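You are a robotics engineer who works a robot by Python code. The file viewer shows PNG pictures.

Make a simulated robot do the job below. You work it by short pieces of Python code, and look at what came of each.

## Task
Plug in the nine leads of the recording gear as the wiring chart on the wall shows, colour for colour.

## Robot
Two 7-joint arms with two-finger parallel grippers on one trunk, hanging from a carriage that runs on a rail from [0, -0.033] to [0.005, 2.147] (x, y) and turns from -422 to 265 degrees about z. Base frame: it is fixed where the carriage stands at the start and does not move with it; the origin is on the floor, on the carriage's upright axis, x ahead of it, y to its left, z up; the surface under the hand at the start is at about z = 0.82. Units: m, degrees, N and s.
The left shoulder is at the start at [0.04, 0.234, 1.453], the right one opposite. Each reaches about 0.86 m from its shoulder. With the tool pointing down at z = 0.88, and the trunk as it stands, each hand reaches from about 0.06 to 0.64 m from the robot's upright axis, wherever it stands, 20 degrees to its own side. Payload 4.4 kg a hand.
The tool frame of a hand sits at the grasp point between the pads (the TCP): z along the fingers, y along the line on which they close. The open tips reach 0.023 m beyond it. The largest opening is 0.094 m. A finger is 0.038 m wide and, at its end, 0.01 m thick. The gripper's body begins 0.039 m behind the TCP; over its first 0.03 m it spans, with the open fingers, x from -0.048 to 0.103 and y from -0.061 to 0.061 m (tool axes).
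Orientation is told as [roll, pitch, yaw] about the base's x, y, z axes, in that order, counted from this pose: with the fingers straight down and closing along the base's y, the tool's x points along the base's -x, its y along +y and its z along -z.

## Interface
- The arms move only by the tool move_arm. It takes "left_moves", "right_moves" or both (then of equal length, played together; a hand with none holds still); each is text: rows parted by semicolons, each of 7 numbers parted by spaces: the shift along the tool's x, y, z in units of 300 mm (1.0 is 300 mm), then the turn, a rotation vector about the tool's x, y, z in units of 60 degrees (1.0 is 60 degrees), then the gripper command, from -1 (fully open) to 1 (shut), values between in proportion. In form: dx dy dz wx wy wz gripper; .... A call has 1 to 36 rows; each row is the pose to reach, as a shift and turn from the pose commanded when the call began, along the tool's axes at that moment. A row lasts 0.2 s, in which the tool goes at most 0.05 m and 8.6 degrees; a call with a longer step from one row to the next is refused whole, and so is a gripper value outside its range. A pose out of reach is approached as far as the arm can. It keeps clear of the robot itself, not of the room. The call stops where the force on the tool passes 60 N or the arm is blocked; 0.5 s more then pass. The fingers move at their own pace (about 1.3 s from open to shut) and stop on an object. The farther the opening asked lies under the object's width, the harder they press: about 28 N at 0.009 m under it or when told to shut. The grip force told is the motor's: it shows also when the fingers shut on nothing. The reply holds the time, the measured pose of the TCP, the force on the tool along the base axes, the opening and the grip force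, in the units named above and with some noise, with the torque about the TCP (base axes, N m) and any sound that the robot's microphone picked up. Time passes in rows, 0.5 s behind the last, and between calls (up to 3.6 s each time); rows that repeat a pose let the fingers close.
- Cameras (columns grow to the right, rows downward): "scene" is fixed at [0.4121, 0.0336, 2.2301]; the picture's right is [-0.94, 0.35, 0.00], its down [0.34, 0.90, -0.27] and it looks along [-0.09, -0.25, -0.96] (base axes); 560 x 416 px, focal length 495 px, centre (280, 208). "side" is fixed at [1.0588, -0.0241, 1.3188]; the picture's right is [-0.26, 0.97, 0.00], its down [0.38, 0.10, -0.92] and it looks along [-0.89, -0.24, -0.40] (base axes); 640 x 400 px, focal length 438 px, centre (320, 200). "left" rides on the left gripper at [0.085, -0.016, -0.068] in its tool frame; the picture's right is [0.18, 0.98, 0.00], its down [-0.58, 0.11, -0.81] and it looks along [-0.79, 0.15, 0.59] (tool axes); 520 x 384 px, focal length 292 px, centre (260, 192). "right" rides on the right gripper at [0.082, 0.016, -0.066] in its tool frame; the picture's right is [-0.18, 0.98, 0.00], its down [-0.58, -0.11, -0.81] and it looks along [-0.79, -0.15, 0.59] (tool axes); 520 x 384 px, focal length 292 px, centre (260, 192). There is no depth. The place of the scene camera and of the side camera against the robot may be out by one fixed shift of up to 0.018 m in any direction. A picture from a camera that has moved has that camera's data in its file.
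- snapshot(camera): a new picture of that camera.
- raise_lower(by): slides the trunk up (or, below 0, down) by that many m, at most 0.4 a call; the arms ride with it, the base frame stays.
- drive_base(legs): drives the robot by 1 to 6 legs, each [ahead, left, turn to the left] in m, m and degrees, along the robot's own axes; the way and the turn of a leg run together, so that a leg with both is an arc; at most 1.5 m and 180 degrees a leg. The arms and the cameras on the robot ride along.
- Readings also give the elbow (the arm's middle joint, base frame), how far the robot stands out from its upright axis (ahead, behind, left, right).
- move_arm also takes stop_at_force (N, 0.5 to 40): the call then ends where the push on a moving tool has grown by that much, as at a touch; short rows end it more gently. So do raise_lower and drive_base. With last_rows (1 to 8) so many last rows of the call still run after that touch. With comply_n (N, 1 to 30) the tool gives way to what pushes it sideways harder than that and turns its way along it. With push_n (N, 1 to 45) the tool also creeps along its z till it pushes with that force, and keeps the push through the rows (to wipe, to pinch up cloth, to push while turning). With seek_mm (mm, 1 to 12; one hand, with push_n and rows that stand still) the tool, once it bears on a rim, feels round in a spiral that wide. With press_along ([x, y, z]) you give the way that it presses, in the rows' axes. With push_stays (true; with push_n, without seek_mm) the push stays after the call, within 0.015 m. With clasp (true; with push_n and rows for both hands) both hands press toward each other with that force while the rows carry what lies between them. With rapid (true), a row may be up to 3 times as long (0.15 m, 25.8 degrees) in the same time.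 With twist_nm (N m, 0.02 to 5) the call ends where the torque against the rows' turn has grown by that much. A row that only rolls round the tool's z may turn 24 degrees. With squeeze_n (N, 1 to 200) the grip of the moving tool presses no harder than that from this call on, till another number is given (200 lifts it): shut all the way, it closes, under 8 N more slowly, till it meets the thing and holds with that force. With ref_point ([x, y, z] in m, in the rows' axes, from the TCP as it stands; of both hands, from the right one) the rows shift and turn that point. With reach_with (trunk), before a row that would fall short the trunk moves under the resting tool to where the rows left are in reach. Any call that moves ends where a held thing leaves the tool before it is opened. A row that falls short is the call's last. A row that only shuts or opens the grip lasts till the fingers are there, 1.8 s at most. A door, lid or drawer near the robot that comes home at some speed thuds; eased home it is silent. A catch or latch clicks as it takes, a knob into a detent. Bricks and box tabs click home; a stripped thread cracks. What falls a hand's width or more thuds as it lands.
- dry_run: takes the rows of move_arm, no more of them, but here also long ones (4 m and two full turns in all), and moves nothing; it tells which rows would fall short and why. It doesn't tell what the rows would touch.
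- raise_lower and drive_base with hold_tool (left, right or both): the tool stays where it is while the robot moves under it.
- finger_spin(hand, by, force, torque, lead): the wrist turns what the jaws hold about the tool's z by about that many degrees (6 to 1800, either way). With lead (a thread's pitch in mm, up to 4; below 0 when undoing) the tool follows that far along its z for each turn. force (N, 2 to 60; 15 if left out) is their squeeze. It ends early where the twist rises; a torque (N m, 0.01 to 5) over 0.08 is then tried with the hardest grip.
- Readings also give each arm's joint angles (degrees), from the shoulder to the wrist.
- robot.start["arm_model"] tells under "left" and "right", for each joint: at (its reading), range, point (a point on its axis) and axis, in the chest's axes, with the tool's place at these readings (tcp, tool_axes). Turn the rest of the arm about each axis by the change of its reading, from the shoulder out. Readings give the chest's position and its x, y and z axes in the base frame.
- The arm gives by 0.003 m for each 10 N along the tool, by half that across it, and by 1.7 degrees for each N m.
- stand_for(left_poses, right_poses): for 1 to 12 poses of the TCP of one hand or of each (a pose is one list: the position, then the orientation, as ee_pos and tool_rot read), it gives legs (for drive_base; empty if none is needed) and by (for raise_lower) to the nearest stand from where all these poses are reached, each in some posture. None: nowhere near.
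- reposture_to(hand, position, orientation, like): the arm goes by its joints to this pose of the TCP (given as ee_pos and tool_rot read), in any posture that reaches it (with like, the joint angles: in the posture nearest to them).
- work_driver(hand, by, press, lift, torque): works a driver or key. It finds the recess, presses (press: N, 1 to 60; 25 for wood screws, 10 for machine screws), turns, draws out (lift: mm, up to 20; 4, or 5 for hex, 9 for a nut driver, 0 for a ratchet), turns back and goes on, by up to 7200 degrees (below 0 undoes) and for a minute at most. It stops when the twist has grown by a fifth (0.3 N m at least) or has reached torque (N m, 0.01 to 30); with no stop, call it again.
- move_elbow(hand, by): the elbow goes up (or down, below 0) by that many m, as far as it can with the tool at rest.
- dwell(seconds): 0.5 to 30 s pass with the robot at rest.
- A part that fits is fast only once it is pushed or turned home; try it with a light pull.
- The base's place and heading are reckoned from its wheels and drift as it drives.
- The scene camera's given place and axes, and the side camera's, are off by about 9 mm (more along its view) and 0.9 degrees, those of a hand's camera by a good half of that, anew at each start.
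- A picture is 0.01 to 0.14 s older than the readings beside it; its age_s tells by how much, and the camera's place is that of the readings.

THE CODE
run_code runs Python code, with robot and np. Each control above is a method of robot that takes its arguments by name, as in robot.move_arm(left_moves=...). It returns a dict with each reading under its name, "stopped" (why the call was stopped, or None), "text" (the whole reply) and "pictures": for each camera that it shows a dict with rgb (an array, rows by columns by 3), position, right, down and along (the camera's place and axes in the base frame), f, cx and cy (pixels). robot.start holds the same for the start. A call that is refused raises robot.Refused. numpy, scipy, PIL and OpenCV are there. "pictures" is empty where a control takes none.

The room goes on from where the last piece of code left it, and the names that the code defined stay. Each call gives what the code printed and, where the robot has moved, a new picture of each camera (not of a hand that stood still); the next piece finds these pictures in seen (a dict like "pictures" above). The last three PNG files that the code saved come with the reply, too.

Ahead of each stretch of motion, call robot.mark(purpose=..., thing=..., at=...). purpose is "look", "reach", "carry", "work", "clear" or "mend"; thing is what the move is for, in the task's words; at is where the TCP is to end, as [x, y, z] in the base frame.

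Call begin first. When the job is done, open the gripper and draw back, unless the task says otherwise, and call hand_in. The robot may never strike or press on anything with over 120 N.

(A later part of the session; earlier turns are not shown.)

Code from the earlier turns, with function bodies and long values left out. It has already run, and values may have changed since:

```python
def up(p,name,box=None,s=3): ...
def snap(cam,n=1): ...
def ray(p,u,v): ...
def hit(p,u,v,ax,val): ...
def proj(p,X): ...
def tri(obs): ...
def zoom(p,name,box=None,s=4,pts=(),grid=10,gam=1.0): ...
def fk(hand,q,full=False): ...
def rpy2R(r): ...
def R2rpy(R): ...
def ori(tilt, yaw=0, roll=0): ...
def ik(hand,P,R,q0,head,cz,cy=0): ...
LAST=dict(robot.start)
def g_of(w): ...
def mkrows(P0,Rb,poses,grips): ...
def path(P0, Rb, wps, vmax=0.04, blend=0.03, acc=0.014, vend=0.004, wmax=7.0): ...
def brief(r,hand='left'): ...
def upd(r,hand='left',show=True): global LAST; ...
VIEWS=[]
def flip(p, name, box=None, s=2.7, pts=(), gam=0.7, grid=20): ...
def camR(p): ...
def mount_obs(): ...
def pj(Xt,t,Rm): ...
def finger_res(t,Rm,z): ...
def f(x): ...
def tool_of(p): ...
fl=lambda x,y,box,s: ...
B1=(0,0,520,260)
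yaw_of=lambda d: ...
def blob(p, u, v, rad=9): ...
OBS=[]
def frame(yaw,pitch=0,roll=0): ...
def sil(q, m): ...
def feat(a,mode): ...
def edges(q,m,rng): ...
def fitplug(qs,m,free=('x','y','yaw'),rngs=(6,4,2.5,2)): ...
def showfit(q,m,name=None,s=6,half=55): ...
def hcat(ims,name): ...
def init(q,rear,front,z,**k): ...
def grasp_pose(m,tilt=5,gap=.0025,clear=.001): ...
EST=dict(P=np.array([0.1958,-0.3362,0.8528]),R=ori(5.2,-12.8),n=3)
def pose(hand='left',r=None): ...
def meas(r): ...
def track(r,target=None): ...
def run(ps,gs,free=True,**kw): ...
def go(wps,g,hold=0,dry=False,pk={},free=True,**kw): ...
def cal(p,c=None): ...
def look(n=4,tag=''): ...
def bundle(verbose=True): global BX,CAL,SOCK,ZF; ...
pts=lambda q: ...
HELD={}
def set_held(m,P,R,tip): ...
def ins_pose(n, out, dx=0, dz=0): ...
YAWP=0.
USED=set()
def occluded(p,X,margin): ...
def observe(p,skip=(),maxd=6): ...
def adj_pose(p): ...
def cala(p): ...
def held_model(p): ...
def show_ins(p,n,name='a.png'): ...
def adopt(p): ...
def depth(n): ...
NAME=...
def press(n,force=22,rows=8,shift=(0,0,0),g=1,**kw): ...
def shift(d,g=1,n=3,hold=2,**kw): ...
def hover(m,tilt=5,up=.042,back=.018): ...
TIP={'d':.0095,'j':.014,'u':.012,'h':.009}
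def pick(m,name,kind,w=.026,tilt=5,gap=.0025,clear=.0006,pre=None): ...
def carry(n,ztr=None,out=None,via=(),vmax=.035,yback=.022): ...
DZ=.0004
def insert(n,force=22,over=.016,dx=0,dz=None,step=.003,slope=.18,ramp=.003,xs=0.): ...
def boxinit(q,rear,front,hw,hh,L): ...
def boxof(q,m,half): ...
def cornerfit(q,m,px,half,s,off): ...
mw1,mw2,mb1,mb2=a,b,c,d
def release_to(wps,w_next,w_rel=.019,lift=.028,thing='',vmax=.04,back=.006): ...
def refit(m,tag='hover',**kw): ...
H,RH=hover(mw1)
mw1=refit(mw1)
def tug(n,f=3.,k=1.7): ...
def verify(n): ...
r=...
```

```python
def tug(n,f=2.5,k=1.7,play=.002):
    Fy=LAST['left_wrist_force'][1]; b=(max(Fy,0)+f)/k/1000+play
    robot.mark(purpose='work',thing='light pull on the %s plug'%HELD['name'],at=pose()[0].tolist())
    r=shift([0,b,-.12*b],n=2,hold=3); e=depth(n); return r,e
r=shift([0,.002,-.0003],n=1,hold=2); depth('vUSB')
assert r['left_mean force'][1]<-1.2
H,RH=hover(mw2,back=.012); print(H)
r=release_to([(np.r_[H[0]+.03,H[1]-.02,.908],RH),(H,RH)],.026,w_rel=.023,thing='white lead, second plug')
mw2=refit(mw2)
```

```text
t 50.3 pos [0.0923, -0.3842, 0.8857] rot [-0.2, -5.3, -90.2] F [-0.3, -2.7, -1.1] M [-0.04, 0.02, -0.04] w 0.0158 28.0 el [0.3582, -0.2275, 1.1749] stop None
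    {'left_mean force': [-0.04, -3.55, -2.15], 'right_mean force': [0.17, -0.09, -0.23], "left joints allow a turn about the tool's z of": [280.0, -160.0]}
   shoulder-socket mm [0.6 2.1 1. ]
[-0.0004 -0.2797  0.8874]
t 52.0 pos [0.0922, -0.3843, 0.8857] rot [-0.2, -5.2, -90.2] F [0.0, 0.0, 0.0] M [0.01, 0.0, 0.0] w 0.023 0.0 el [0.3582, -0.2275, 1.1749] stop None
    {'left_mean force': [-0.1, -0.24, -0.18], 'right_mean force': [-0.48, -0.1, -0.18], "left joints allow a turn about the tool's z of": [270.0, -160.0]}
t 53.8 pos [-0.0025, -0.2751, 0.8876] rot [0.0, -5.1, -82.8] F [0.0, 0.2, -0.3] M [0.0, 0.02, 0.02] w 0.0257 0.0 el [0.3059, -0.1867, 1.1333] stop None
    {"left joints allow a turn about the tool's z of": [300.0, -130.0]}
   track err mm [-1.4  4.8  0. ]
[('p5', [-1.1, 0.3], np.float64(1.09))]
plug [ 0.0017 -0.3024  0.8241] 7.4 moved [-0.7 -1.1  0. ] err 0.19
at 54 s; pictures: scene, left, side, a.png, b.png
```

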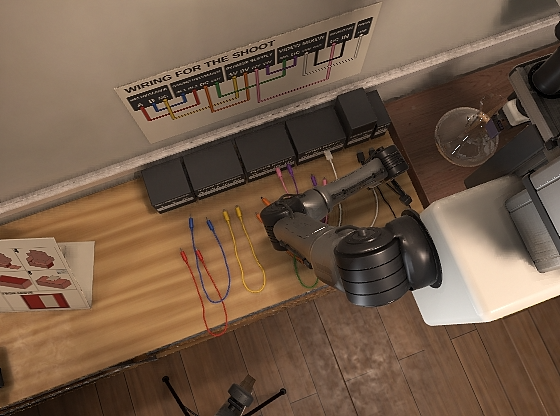

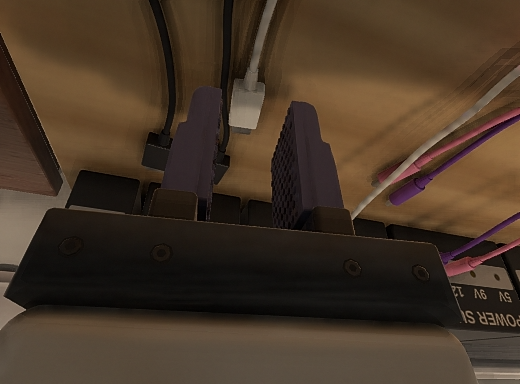

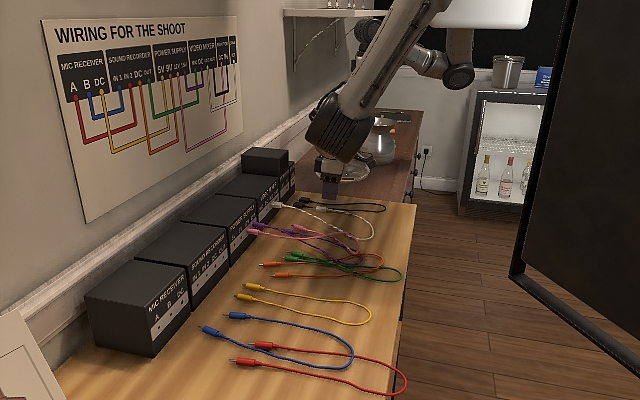

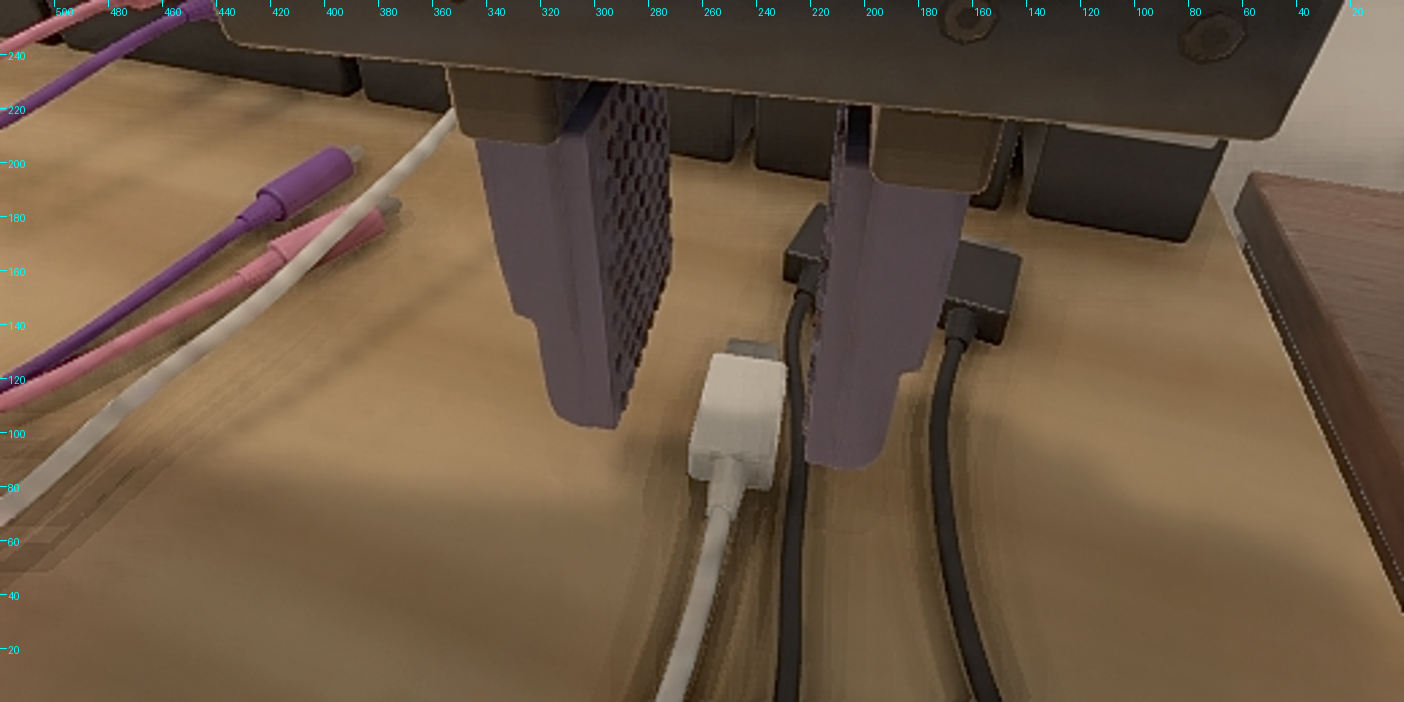

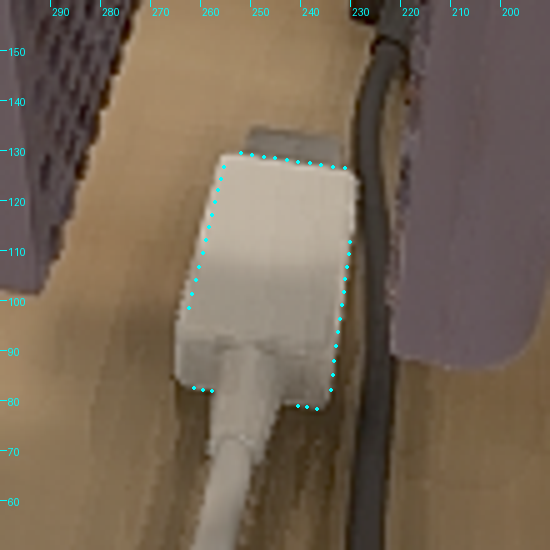

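```python
def release_to(wps,w_next,w_rel=.019,lift=.028,thing='',vmax=.04,back=.004):
    P0,Rb=pose(); Fy=LAST.get('left_mean force',LAST['left_wrist_force'])[1]
    robot.mark(purpose='clear',thing='let go of the %s plug'%HELD.get('name',''),at=(P0+[0,0,lift]).tolist())
    run([(P0,Rb)],[g_of(w_rel)],free=False)
    if Fy<-1: EST['P']=EST['P']+[0,.0012-Fy*.0006,.0004]   # the aim lies behind the tool after the pull
    EST['n']=0
    P0,Rb=pose()
    robot.mark(purpose='reach',thing=thing,at=np.array(wps[-1][0]).tolist())
    return go([(P0+[0,back,lift],Rb)]+wps,lambda i,n:g_of(w_rel if i<3 else w_next),hold=1,pk=dict(blend=.014,vmax=vmax))
H,RH=hover(mb1,tilt=11,up=.036,back=.016); print(H)
robot.mark(purpose='reach',thing='black lead, first plug',at=H.tolist())
r=go([(H,RH)],g_of(.031),hold=1)
mb1=refit(mb1)
```

```text
[-0.0024 -0.3404  0.883 ]
t 55.3 pos [-0.0029, -0.3409, 0.8837] rot [-0.1, -10.9, -97.9] F [0.8, -0.8, -0.2] M [0.01, 0.02, 0.0] w 0.0308 0.0 el [0.2987, -0.2262, 1.1548] stop None
    {"left joints allow a turn about the tool's z of": [290.0, -150.0]}
   track err mm [-0.2 -0.4  0.4]
[('vMIC', [-0.4, 0.4], np.float64(1.04)), ('vDC', [-0.7, 0.4], np.float64(1.07)), ('mDC', [-0.9, 0.4], np.float64(1.06))]
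plug [-0.0071 -0.3676  0.8244] -6.9 moved [-0.8  0.8  0. ] err 0.11
at 55 s; pictures: scene, left, side, a.png, b.png
```

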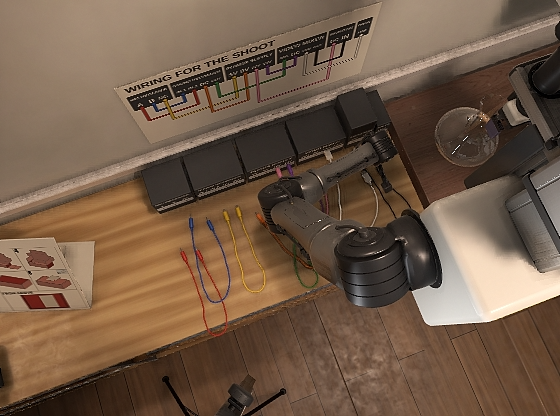

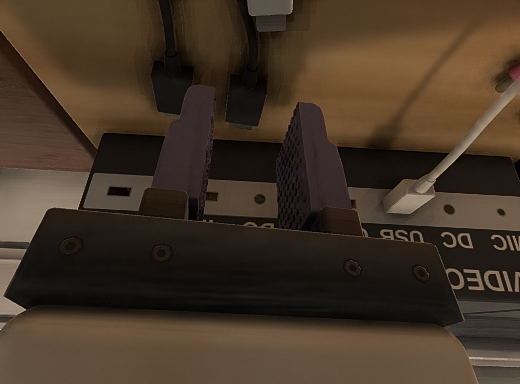

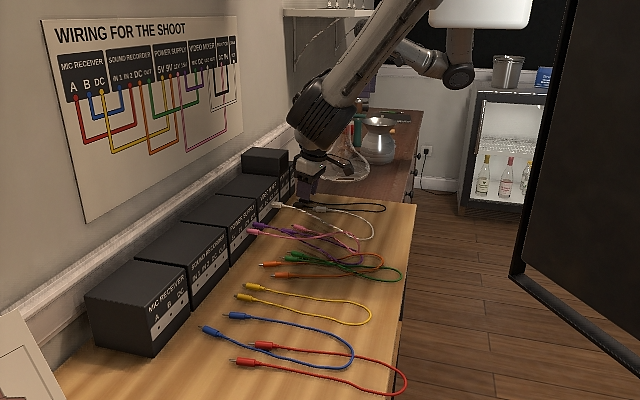

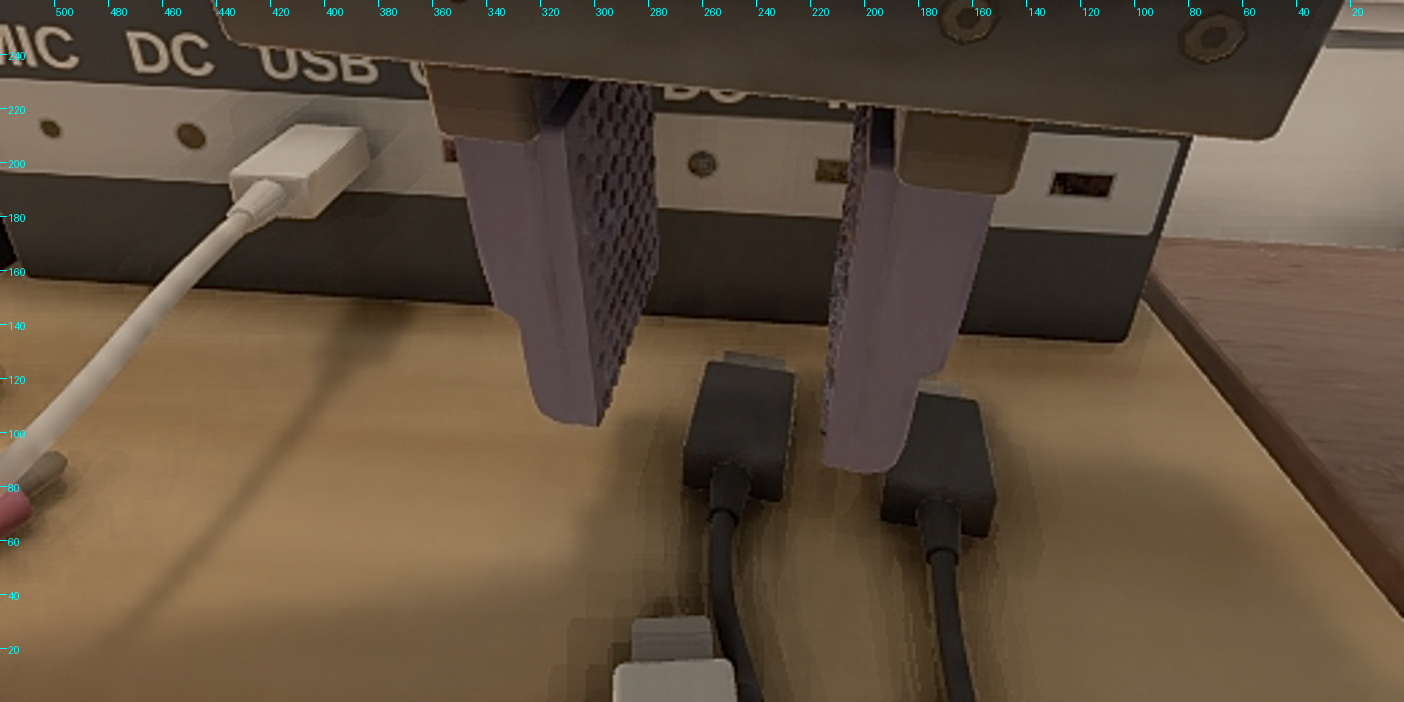

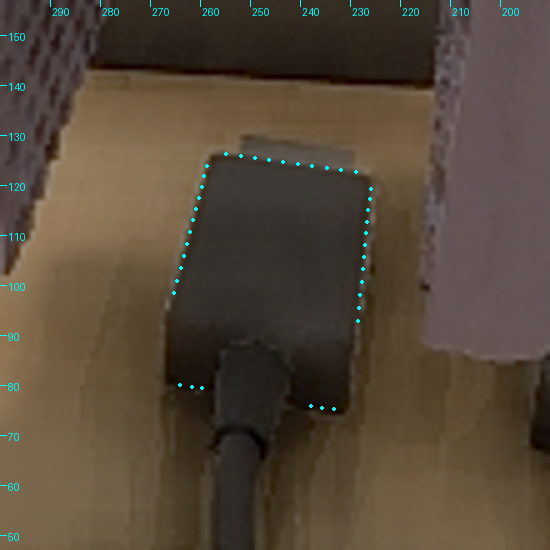

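```python
p=VIEWS[-1]; b=blob(p,*fl(1082,185,B1,2.7),rad=17); print(b); OBS.append((p,'dUSB',*b[0])); bundle(); print(SOCK['dUSB'],SOCK['mIN'],SOCK['vOUT'])
print('mIN left edge',hit(cala(p),*fl(816,170,B1,2.7),1,SOCK['mIN'][1]))
adopt(p); mb1=fitplug([cala(p)],mb1)
r=pick(mb1,'black','h',w=.030,tilt=11,gap=.003,clear=.0006)
assert r['left_grip_width']>.016
p=carry('vOUT',ztr=.008,yback=.016)
```

```text
(array([119.3831, 191.4808]), 193.93055555555554)
CAL [ 0.0004  0.0035 -0.0055] [ 0.0637 -0.2389 -0.1915] sp,y,sl,z,zs [ 0.0341 -0.41   -0.0023  0.8639 -0.0005] sd [0.0001 0.0009 0.0024 0.0009 0.0013] ux [ 0.592   0.4707  0.3155  0.1601  0.0047 -0.0826] cost 17.92244703640888 221
[-0.0826 -0.4092  0.8641] [-0.0294 -0.4093  0.864 ] [ 0.0578 -0.4096  0.864 ]
mIN left edge [-0.0217 -0.4093  0.8642]
t 57.1 pos [-0.0053, -0.3555, 0.8455] rot [0.0, -10.8, -96.6] F [0.7, -1.5, -0.4] M [0.01, -0.01, 0.02] w 0.019 27.8 el [0.2776, -0.2195, 1.1473] stop None
    {'left_mean force': [-0.04, 0.03, 0.72], 'right_mean force': [0.06, 0.26, -0.32], "left joints allow a turn about the tool's z of": [280.0, -140.0]}
   track err mm [ 0.3  0.1 -1. ]
held front [-0.0213  0.      0.0268] tilt 10.999999999999998
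t 58.8 pos [0.0587, -0.37, 0.887] rot [-0.1, -11.0, -90.2] F [-1.1, -0.1, 0.0] M [-0.02, 0.01, -0.03] w 0.019 27.8 el [0.3402, -0.2207, 1.1627] stop None
    {"left joints allow a turn about the tool's z of": [290.0, -150.0]}
   track err mm [0.8 0.7 0.2]
[('vMIC', [0.4, -0.4], np.float64(1.07)), ('vDC', [0.4, -0.4], np.float64(1.03)), ('mDC', [1.0, -0.2], np.float64(0.99)), ('mIN', [1.5, -0.1], np.float64(1.07))]
CAL [ 0.0004  0.0035 -0.0054] [ 0.0589 -0.2353 -0.199 ] sp,y,sl,z,zs [ 0.0341 -0.41   -0.0017  0.8639 -0.0003] sd [0.0001 0.0009 0.0022 0.0009 0.0012] ux [ 0.592   0.4706  0.3155  0.1601  0.0048 -0.0825] cost 18.538174976647024 235
adj [-0.3  0.2  0.3]
tip-socket mm [-0.2  6.4  0.8]
at 59 s; pictures: scene, left, side, a.png
```

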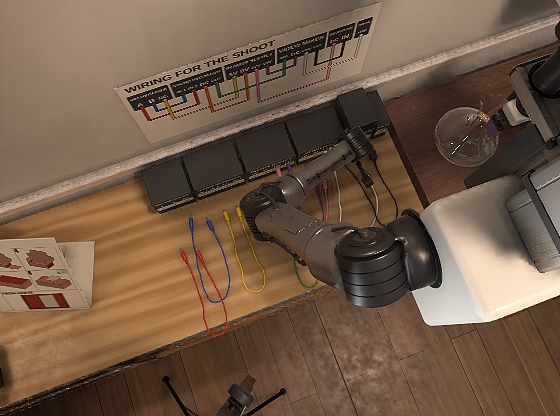

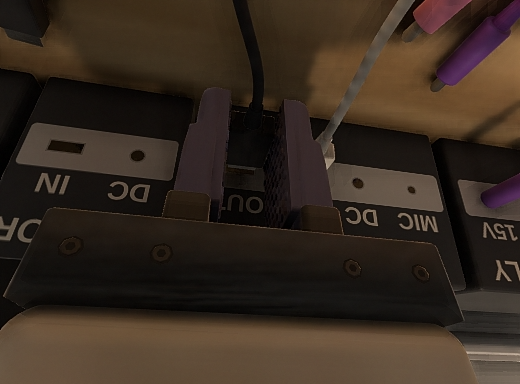

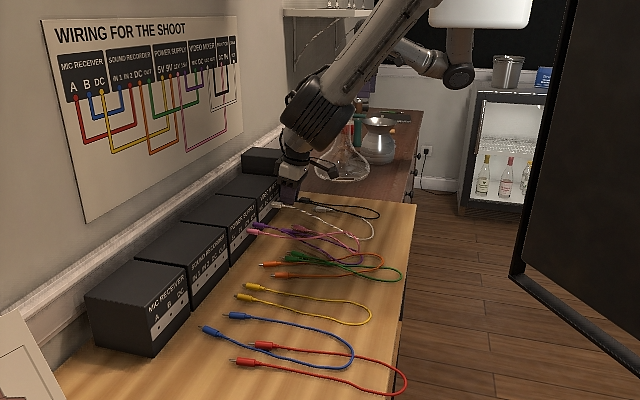

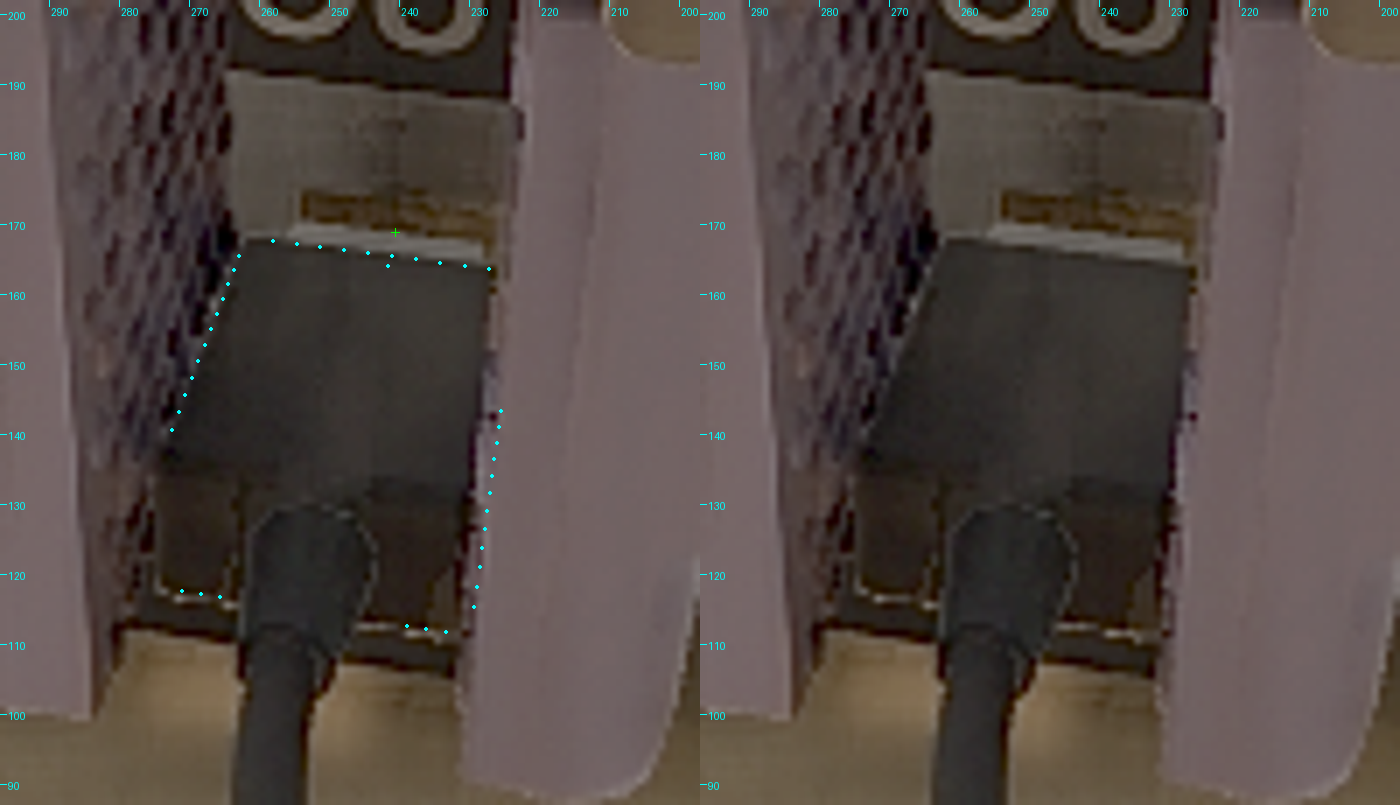

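```python
r,e=insert('vOUT',dz=.0004)
if r.get('heard')=='snap' : r,e=tug('vOUT')
p=verify('vOUT')
```

```text
t 61.5 pos [0.058, -0.3847, 0.887] rot [-0.1, -9.6, -90.1] F [1.0, 8.4, -1.8] M [0.15, -0.04, 0.01] w 0.019 27.7 el [0.3313, -0.2328, 1.1685] stop stopped in row 10 (left hand): the force on the tool changed by as much as was asked; the commanded pose now lies on the row's line, as far along as the tool got
    {"left joints allow a turn about the tool's z of": [290.0, -150.0], 'heard': 'snap', 'stopped in row 10 (left hand)': "the force on the tool changed by as much as was asked; the commanded pose now lies on the row's line, as far along as the tool got"}
   shoulder-socket mm [ 0.1 -0.4  0.1]
t 62.5 pos [0.0581, -0.3842, 0.8847] rot [-0.2, -11.2, -90.2] F [-1.7, -5.1, -6.3] M [0.07, 0.04, -0.04] w 0.019 28.1 el [0.3357, -0.2285, 1.164] stop None
    {'left_mean force': [-1.0, -5.38, -6.32], 'right_mean force': [-0.15, -0.38, -0.22], "left joints allow a turn about the tool's z of": [290.0, -150.0]}
   shoulder-socket mm [ 0.1 -0.3 -1.2]
tip-socket mm [-0.3 -7.1 -0.3]
   seated gap mm -0.1
at 63 s; pictures: scene, left, side, a.png
```

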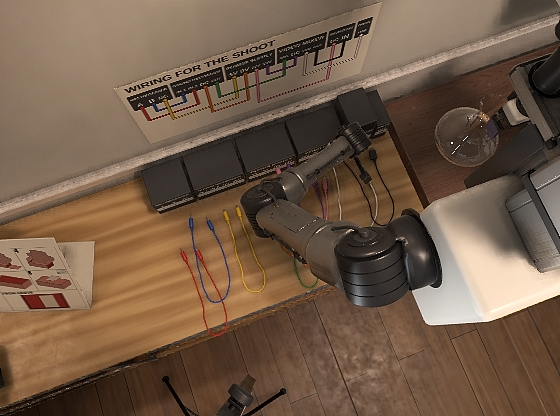

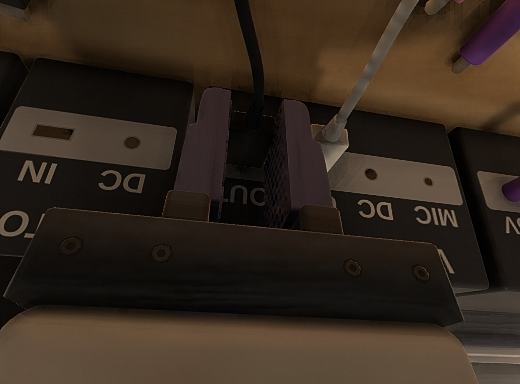

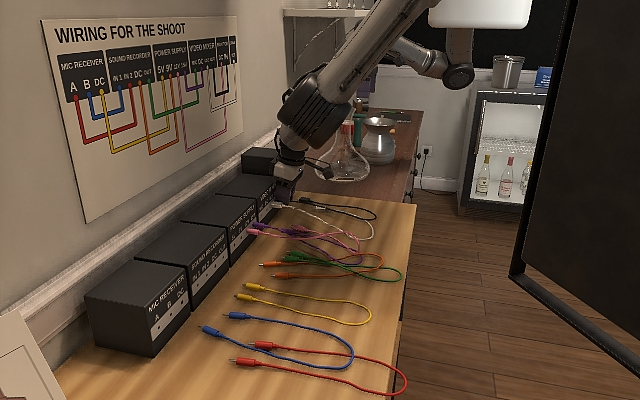

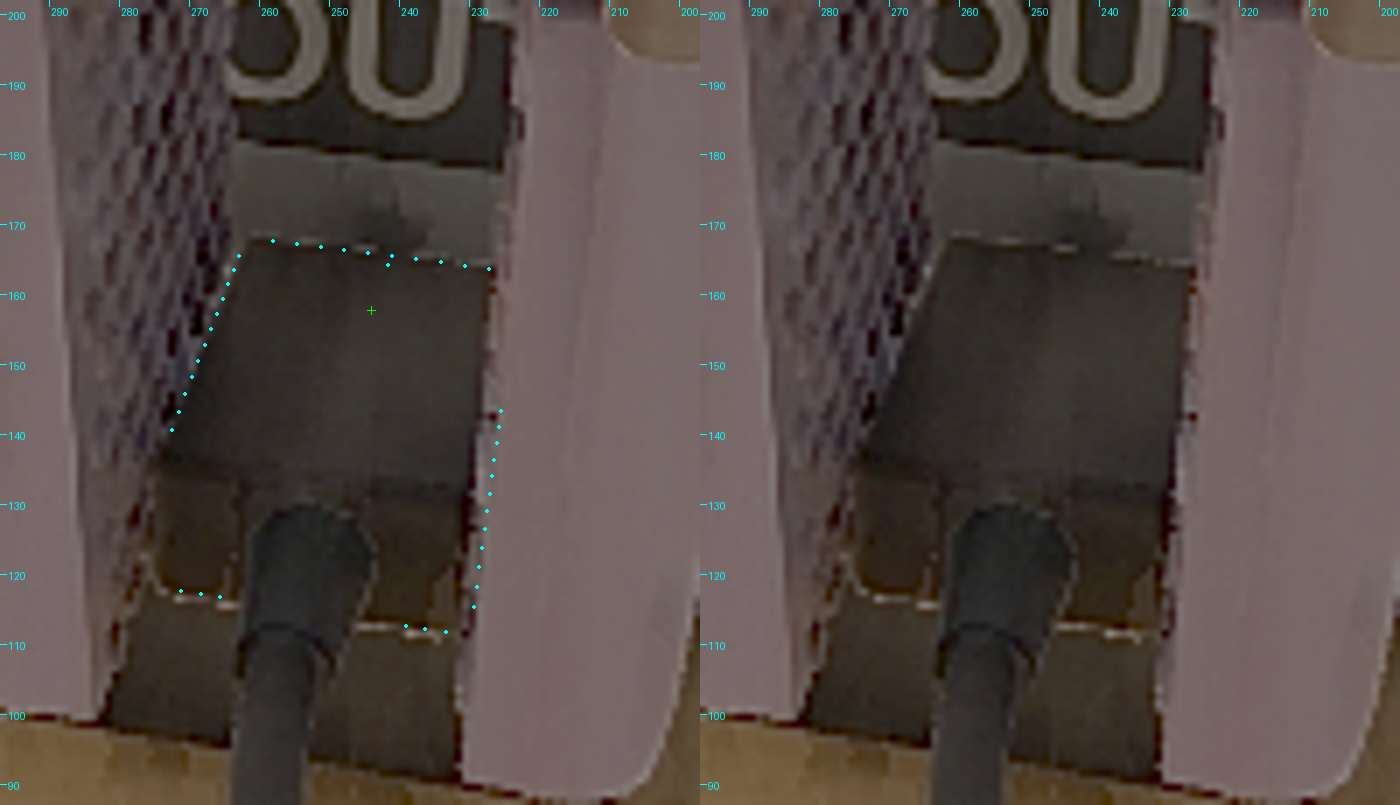

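```python
def tug(n,f=2.5,k=1.7,play=.0012):
    Fy=LAST['left_wrist_force'][1]; b=(max(Fy,0)+f)/k/1000+play
    robot.mark(purpose='work',thing='light pull on the %s plug'%HELD['name'],at=pose()[0].tolist())
    r=shift([0,b,-.2*b],n=2,hold=3); e=depth(n); return r,e
def ins_pose(n,out,dx=0,dz=0,xp=0):
    a=HELD['a']; e=HELD.get('xp',0); R=ori(np.degrees(np.arctan2(a[2],-a[0]))+e+xp,YAWP)
    return SOCK[n]+[dx,out,dz-.75*HELD['tip']*np.sin(np.radians(e))]-R@HELD['f'],R
def insert(n,force=22,over=.016,dx=0,dz=None,step=.003,slope=.18,ramp=.003,ps_=0.):
    dz=DZ if dz is None else dz
    P0,Rb=pose(); out0=(P0+Rb@HELD['f']-SOCK[n])[1]
    o1=min(out0,HELD['tip']+.003)
    outs=[o1]+list(np.arange(o1-.002,-over-1e-4,-step))
    ps=[ins_pose(n,o,dx,dz+slope*max(0,ramp-o),ps_*max(0,ramp-o)) for o in outs]
    robot.mark(purpose='work',thing='press the %s plug home in %s'%(HELD.get('name',''),NAME[n]),at=ins_pose(n,0)[0].tolist())
    r=run(ps,[1]*len(ps),free=False,stop_at_force=force); e=depth(n); return r,e
H,RH=hover(mb2,tilt=7,up=.040,back=.022); print(H)
r=release_to([(np.array([.035,-.335,.915]),ori(9,-3)),(H,RH)],.030,w_rel=.025,thing='black lead, second plug',back=.012)
mb2=refit(mb2)
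```

```text
[-0.0396 -0.3307  0.8859]
t 64.0 pos [0.058, -0.3843, 0.8847] rot [-0.1, -11.2, -90.2] F [0.2, -0.9, 0.6] M [0.0, -0.04, -0.01] w 0.0247 0.1 el [0.3357, -0.2285, 1.164] stop None
    {'left_mean force': [0.12, 0.34, 0.01], 'right_mean force': [0.05, -0.41, -0.3], "left joints allow a turn about the tool's z of": [290.0, -150.0]}
t 65.8 pos [-0.0397, -0.3313, 0.8877] rot [0.2, -6.8, -97.4] F [0.0, -0.1, -0.3] M [0.03, 0.02, 0.02] w 0.0298 0.0 el [0.2627, -0.2271, 1.1478] stop None
    {"left joints allow a turn about the tool's z of": [280.0, -140.0]}
   track err mm [ 0.2 -0.7  1.5]
[('vDC', [0.8, 0.9], np.float64(1.08))]
plug [-0.0442 -0.3627  0.8243] -9.2 moved [-0.2  0.6  0. ] err 0.21
at 66 s; pictures: scene, left, side, a.png, b.png
```

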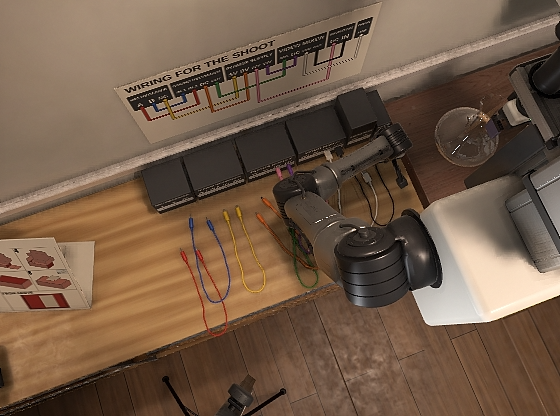

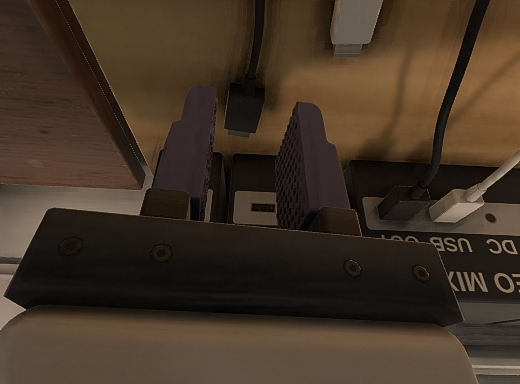

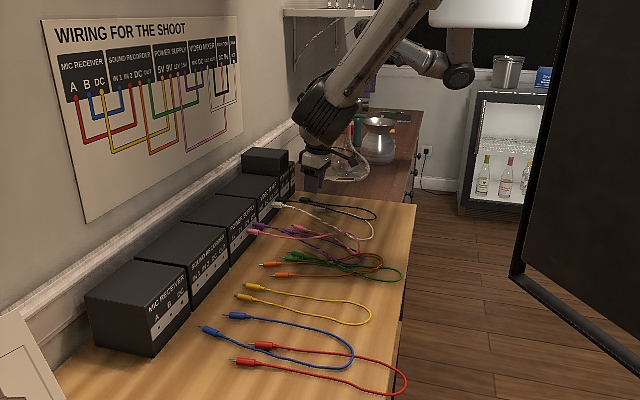

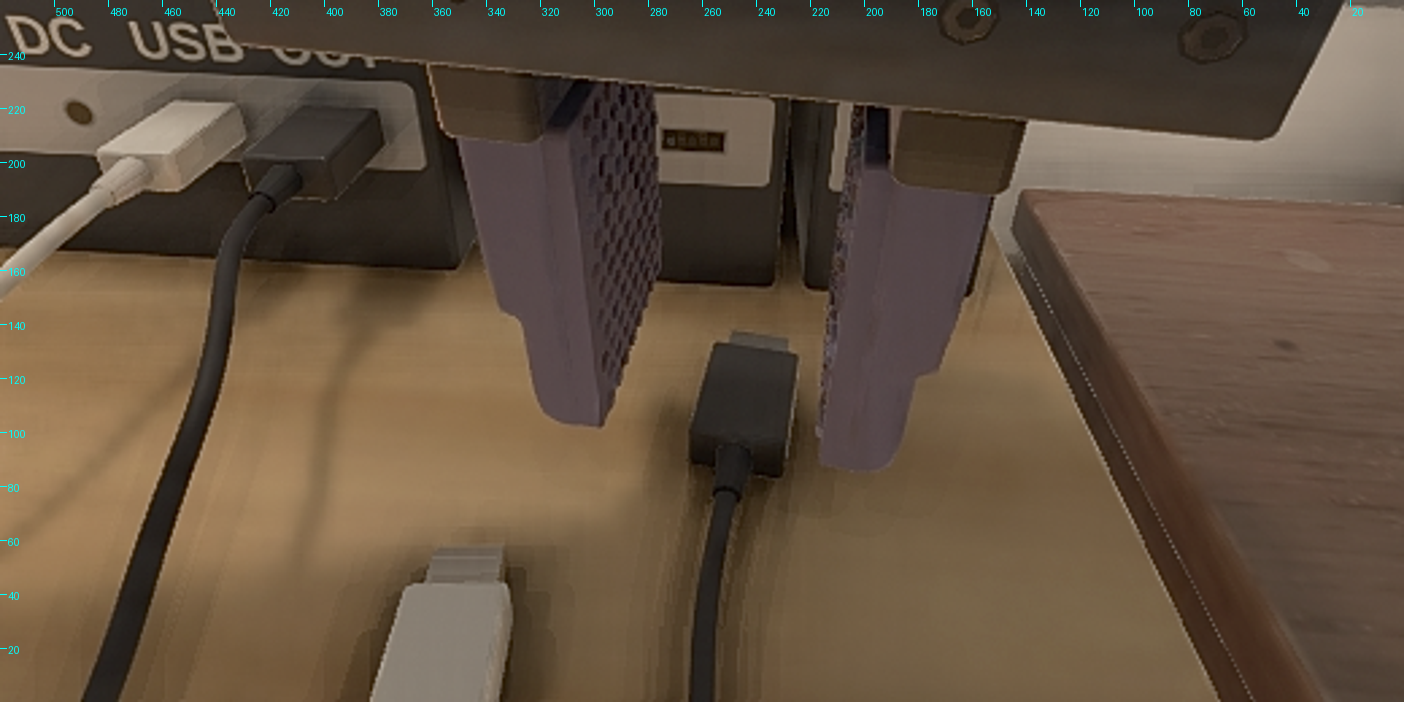

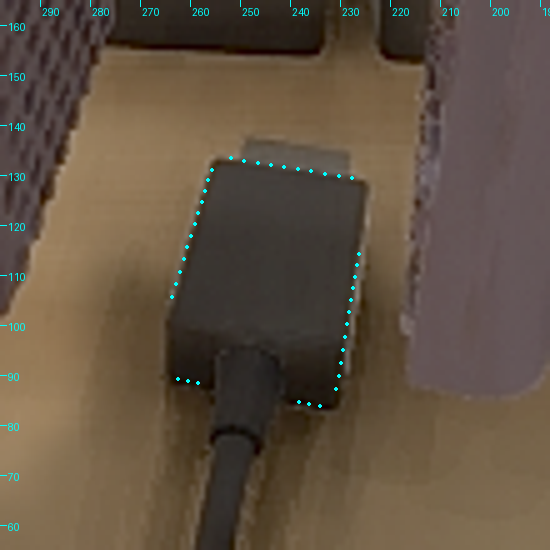

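```python
hv=[v for v in VIEWS if v['tag']=='hover']
print('sideboard corner',tri([(cala(hv[-1]),*fl(1030,192,B1,2.7)),(cala(hv[1]),*fl(1253,172,B1,2.7))]))
mb2['yaw']=-8.2
r=pick(mb2,'black','h',w=.030,tilt=6.5,gap=.017,clear=.0003)
assert r['left_grip_width']>.016
HELD['xp']=5.
p=carry('mIN',yback=.016)
```

```text
sideboard corner (array([-0.1378, -0.4749,  0.8174]), [[2.3, -0.5], [-2.6, 0.2]])
t 67.8 pos [-0.0412, -0.3387, 0.8459] rot [0.2, -6.8, -98.3] F [-0.1, 0.6, -0.3] M [0.0, -0.01, 0.01] w 0.0189 28.2 el [0.2401, -0.2177, 1.1394] stop None
    {'left_mean force': [-0.11, -0.09, 0.15], 'right_mean force': [0.06, 0.0, -0.12], "left joints allow a turn about the tool's z of": [270.0, -140.0]}
   track err mm [-0.2 -0.7  0.4]
held front [-0.0359  0.      0.025 ] tilt 6.5
t 69.4 pos [-0.0293, -0.3558, 0.8812] rot [0.2, -11.6, -90.0] F [-0.3, -0.2, -0.5] M [0.03, -0.01, 0.01] w 0.0189 27.8 el [0.2611, -0.223, 1.1503] stop None
    {"left joints allow a turn about the tool's z of": [290.0, -130.0]}
   track err mm [ 0.3  0.7 -0.1]
[('vDC', [-1.2, 0.7], np.float64(1.07)), ('dUSB', [-0.1, 1.7], np.float64(1.07))]
CAL [ 0.0003  0.0034 -0.0054] [ 0.0573 -0.2188 -0.2255] sp,y,sl,z,zs [ 0.034  -0.41   -0.0011  0.8639 -0.0005] sd [0.0001 0.0009 0.002  0.0009 0.0012] ux [ 0.592   0.4705  0.3154  0.1601  0.005  -0.0823] cost 22.06711189020251 267
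adj [ 0.1  0.6 -0.4]
tip-socket mm [ 0.2  6.9 -0.1]
at 69 s; pictures: scene, left, side, a.png
```

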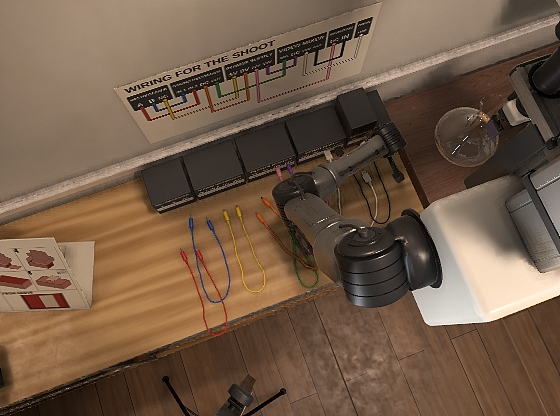

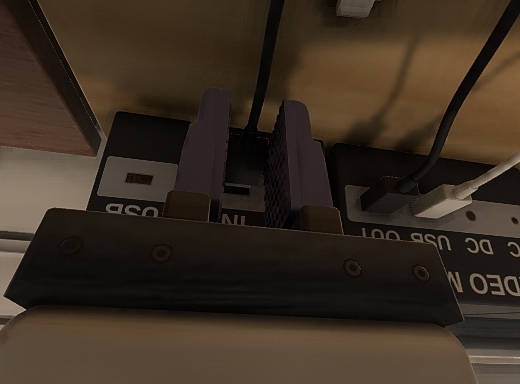

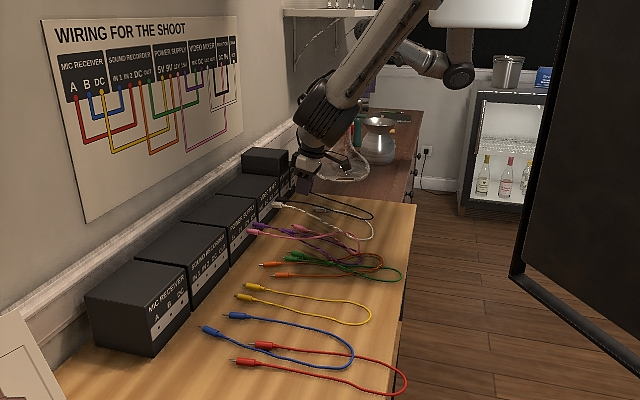

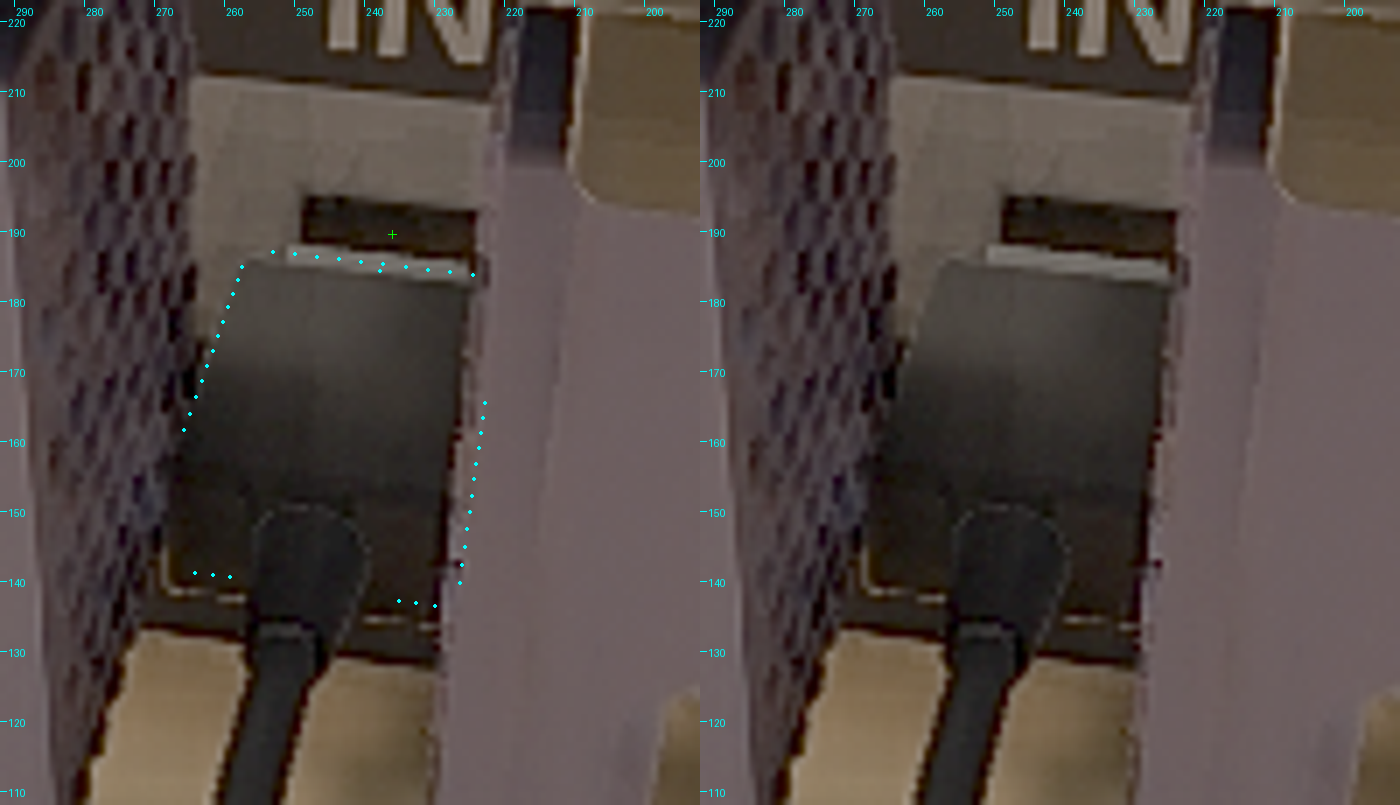

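```python
P0,Rb=pose(); HELD['f']=HELD['f']+Rb.T@np.array([0,.0006,-.0004]); HELD['xp']=5.3
r,e=insert('mIN',force=19,dz=.0002,ps_=110,slope=.16)
if r.get('heard')=='snap' : r,e=tug('mIN')
p=verify('mIN')
```

```text
t 71.8 pos [-0.0295, -0.3706, 0.8804] rot [-0.3, -12.3, -89.8] F [0.9, 8.2, 1.2] M [0.18, -0.04, 0.07] w 0.0189 27.9 el [0.2607, -0.2287, 1.1499] stop stopped in row 10 (left hand): the force on the tool changed by as much as was asked; the commanded pose now lies on the row's line, as far along as the tool got
    {"left joints allow a turn about the tool's z of": [290.0, -130.0], 'heard': 'snap', 'stopped in row 10 (left hand)': "the force on the tool changed by as much as was asked; the commanded pose now lies on the row's line, as far along as the tool got"}
   shoulder-socket mm [-0.2 -0.2 -1. ]
t 72.9 pos [-0.0304, -0.3708, 0.8804] rot [-0.4, -13.7, -89.9] F [0.1, -5.0, -2.6] M [0.15, -0.04, -0.04] w 0.0189 28.3 el [0.2581, -0.2256, 1.1458] stop None
    {'left_mean force': [0.29, -3.97, -2.73], 'right_mean force': [0.13, -0.2, -0.06], "left joints allow a turn about the tool's z of": [290.0, -130.0]}
   shoulder-socket mm [-0.7 -0.7 -0. ]
tip-socket mm [-0.3 -7.1  0.7]
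   seated gap mm -0.2
at 73 s; pictures: scene, left, side, a.png
```

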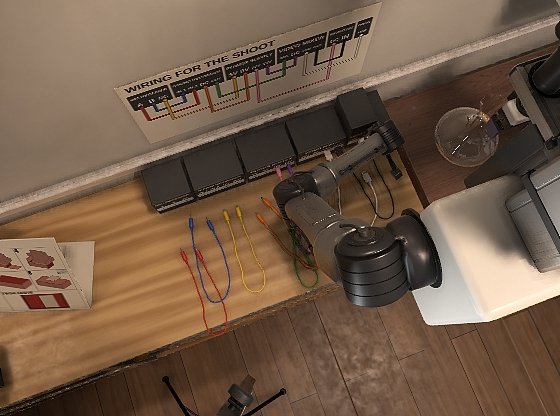

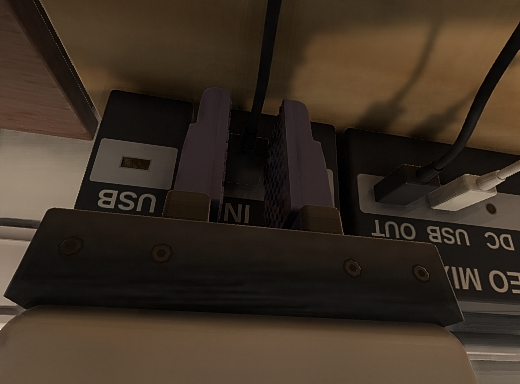

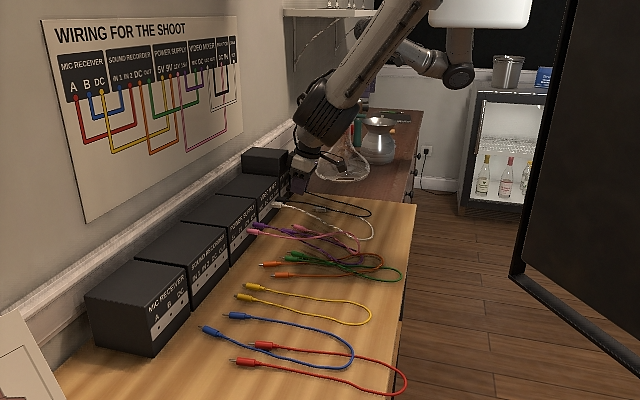

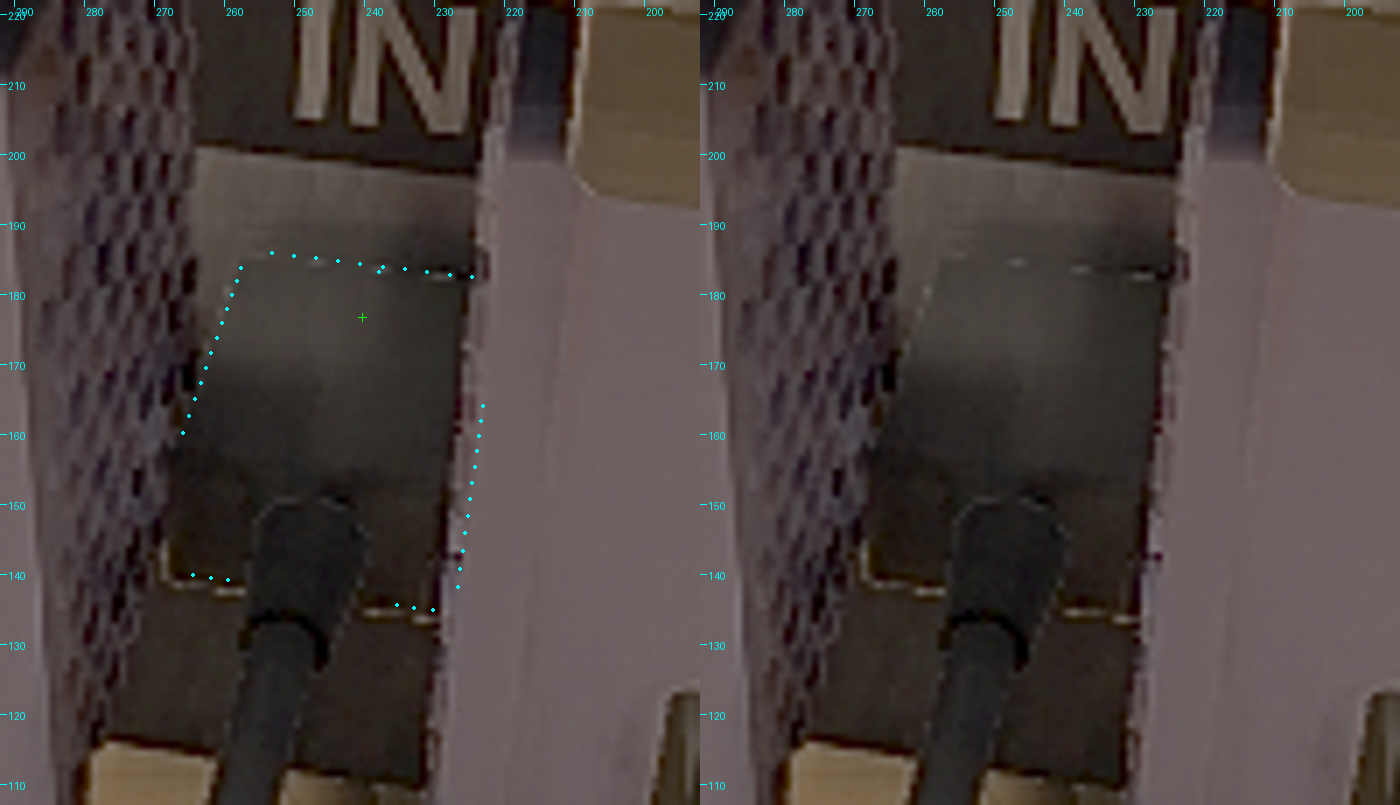

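```python
mw2['C'][:2]=[.0022,-.3013]
H,RH=hover(mw2,up=.046,back=.012); print(H)
r=release_to([(H+[-.01,-.02,.012],RH),(H,RH)],.025,w_rel=.025,thing='white lead, second plug',back=.02,lift=.03)
mw2=refit(mw2)
```

```text
[-0.0006 -0.2797  0.8914]
t 74.5 pos [-0.0305, -0.3708, 0.8803] rot [-0.4, -13.7, -89.9] F [0.5, -0.4, -0.2] M [-0.02, 0.0, 0.0] w 0.025 0.0 el [0.2581, -0.2256, 1.1458] stop None
    {'left_mean force': [0.21, -0.16, 0.07], 'right_mean force': [-0.08, 0.24, 0.02], "left joints allow a turn about the tool's z of": [290.0, -130.0]}
t 76.4 pos [-0.0003, -0.2805, 0.8913] rot [0.2, -4.9, -82.8] F [0.0, 0.3, -0.1] M [0.0, 0.01, 0.02] w 0.025 0.0 el [0.3063, -0.1895, 1.1313] stop None
    {"left joints allow a turn about the tool's z of": [300.0, -130.0]}
   track err mm [ 0.2 -0.3  0.2]
[('p5', [-0.4, -0.8], np.float64(1.08))]
plug [ 0.001  -0.3016  0.8241] 5.3 moved [-1.2 -0.3  0. ] err 0.18
at 76 s; pictures: scene, left, side, a.png, b.png
```

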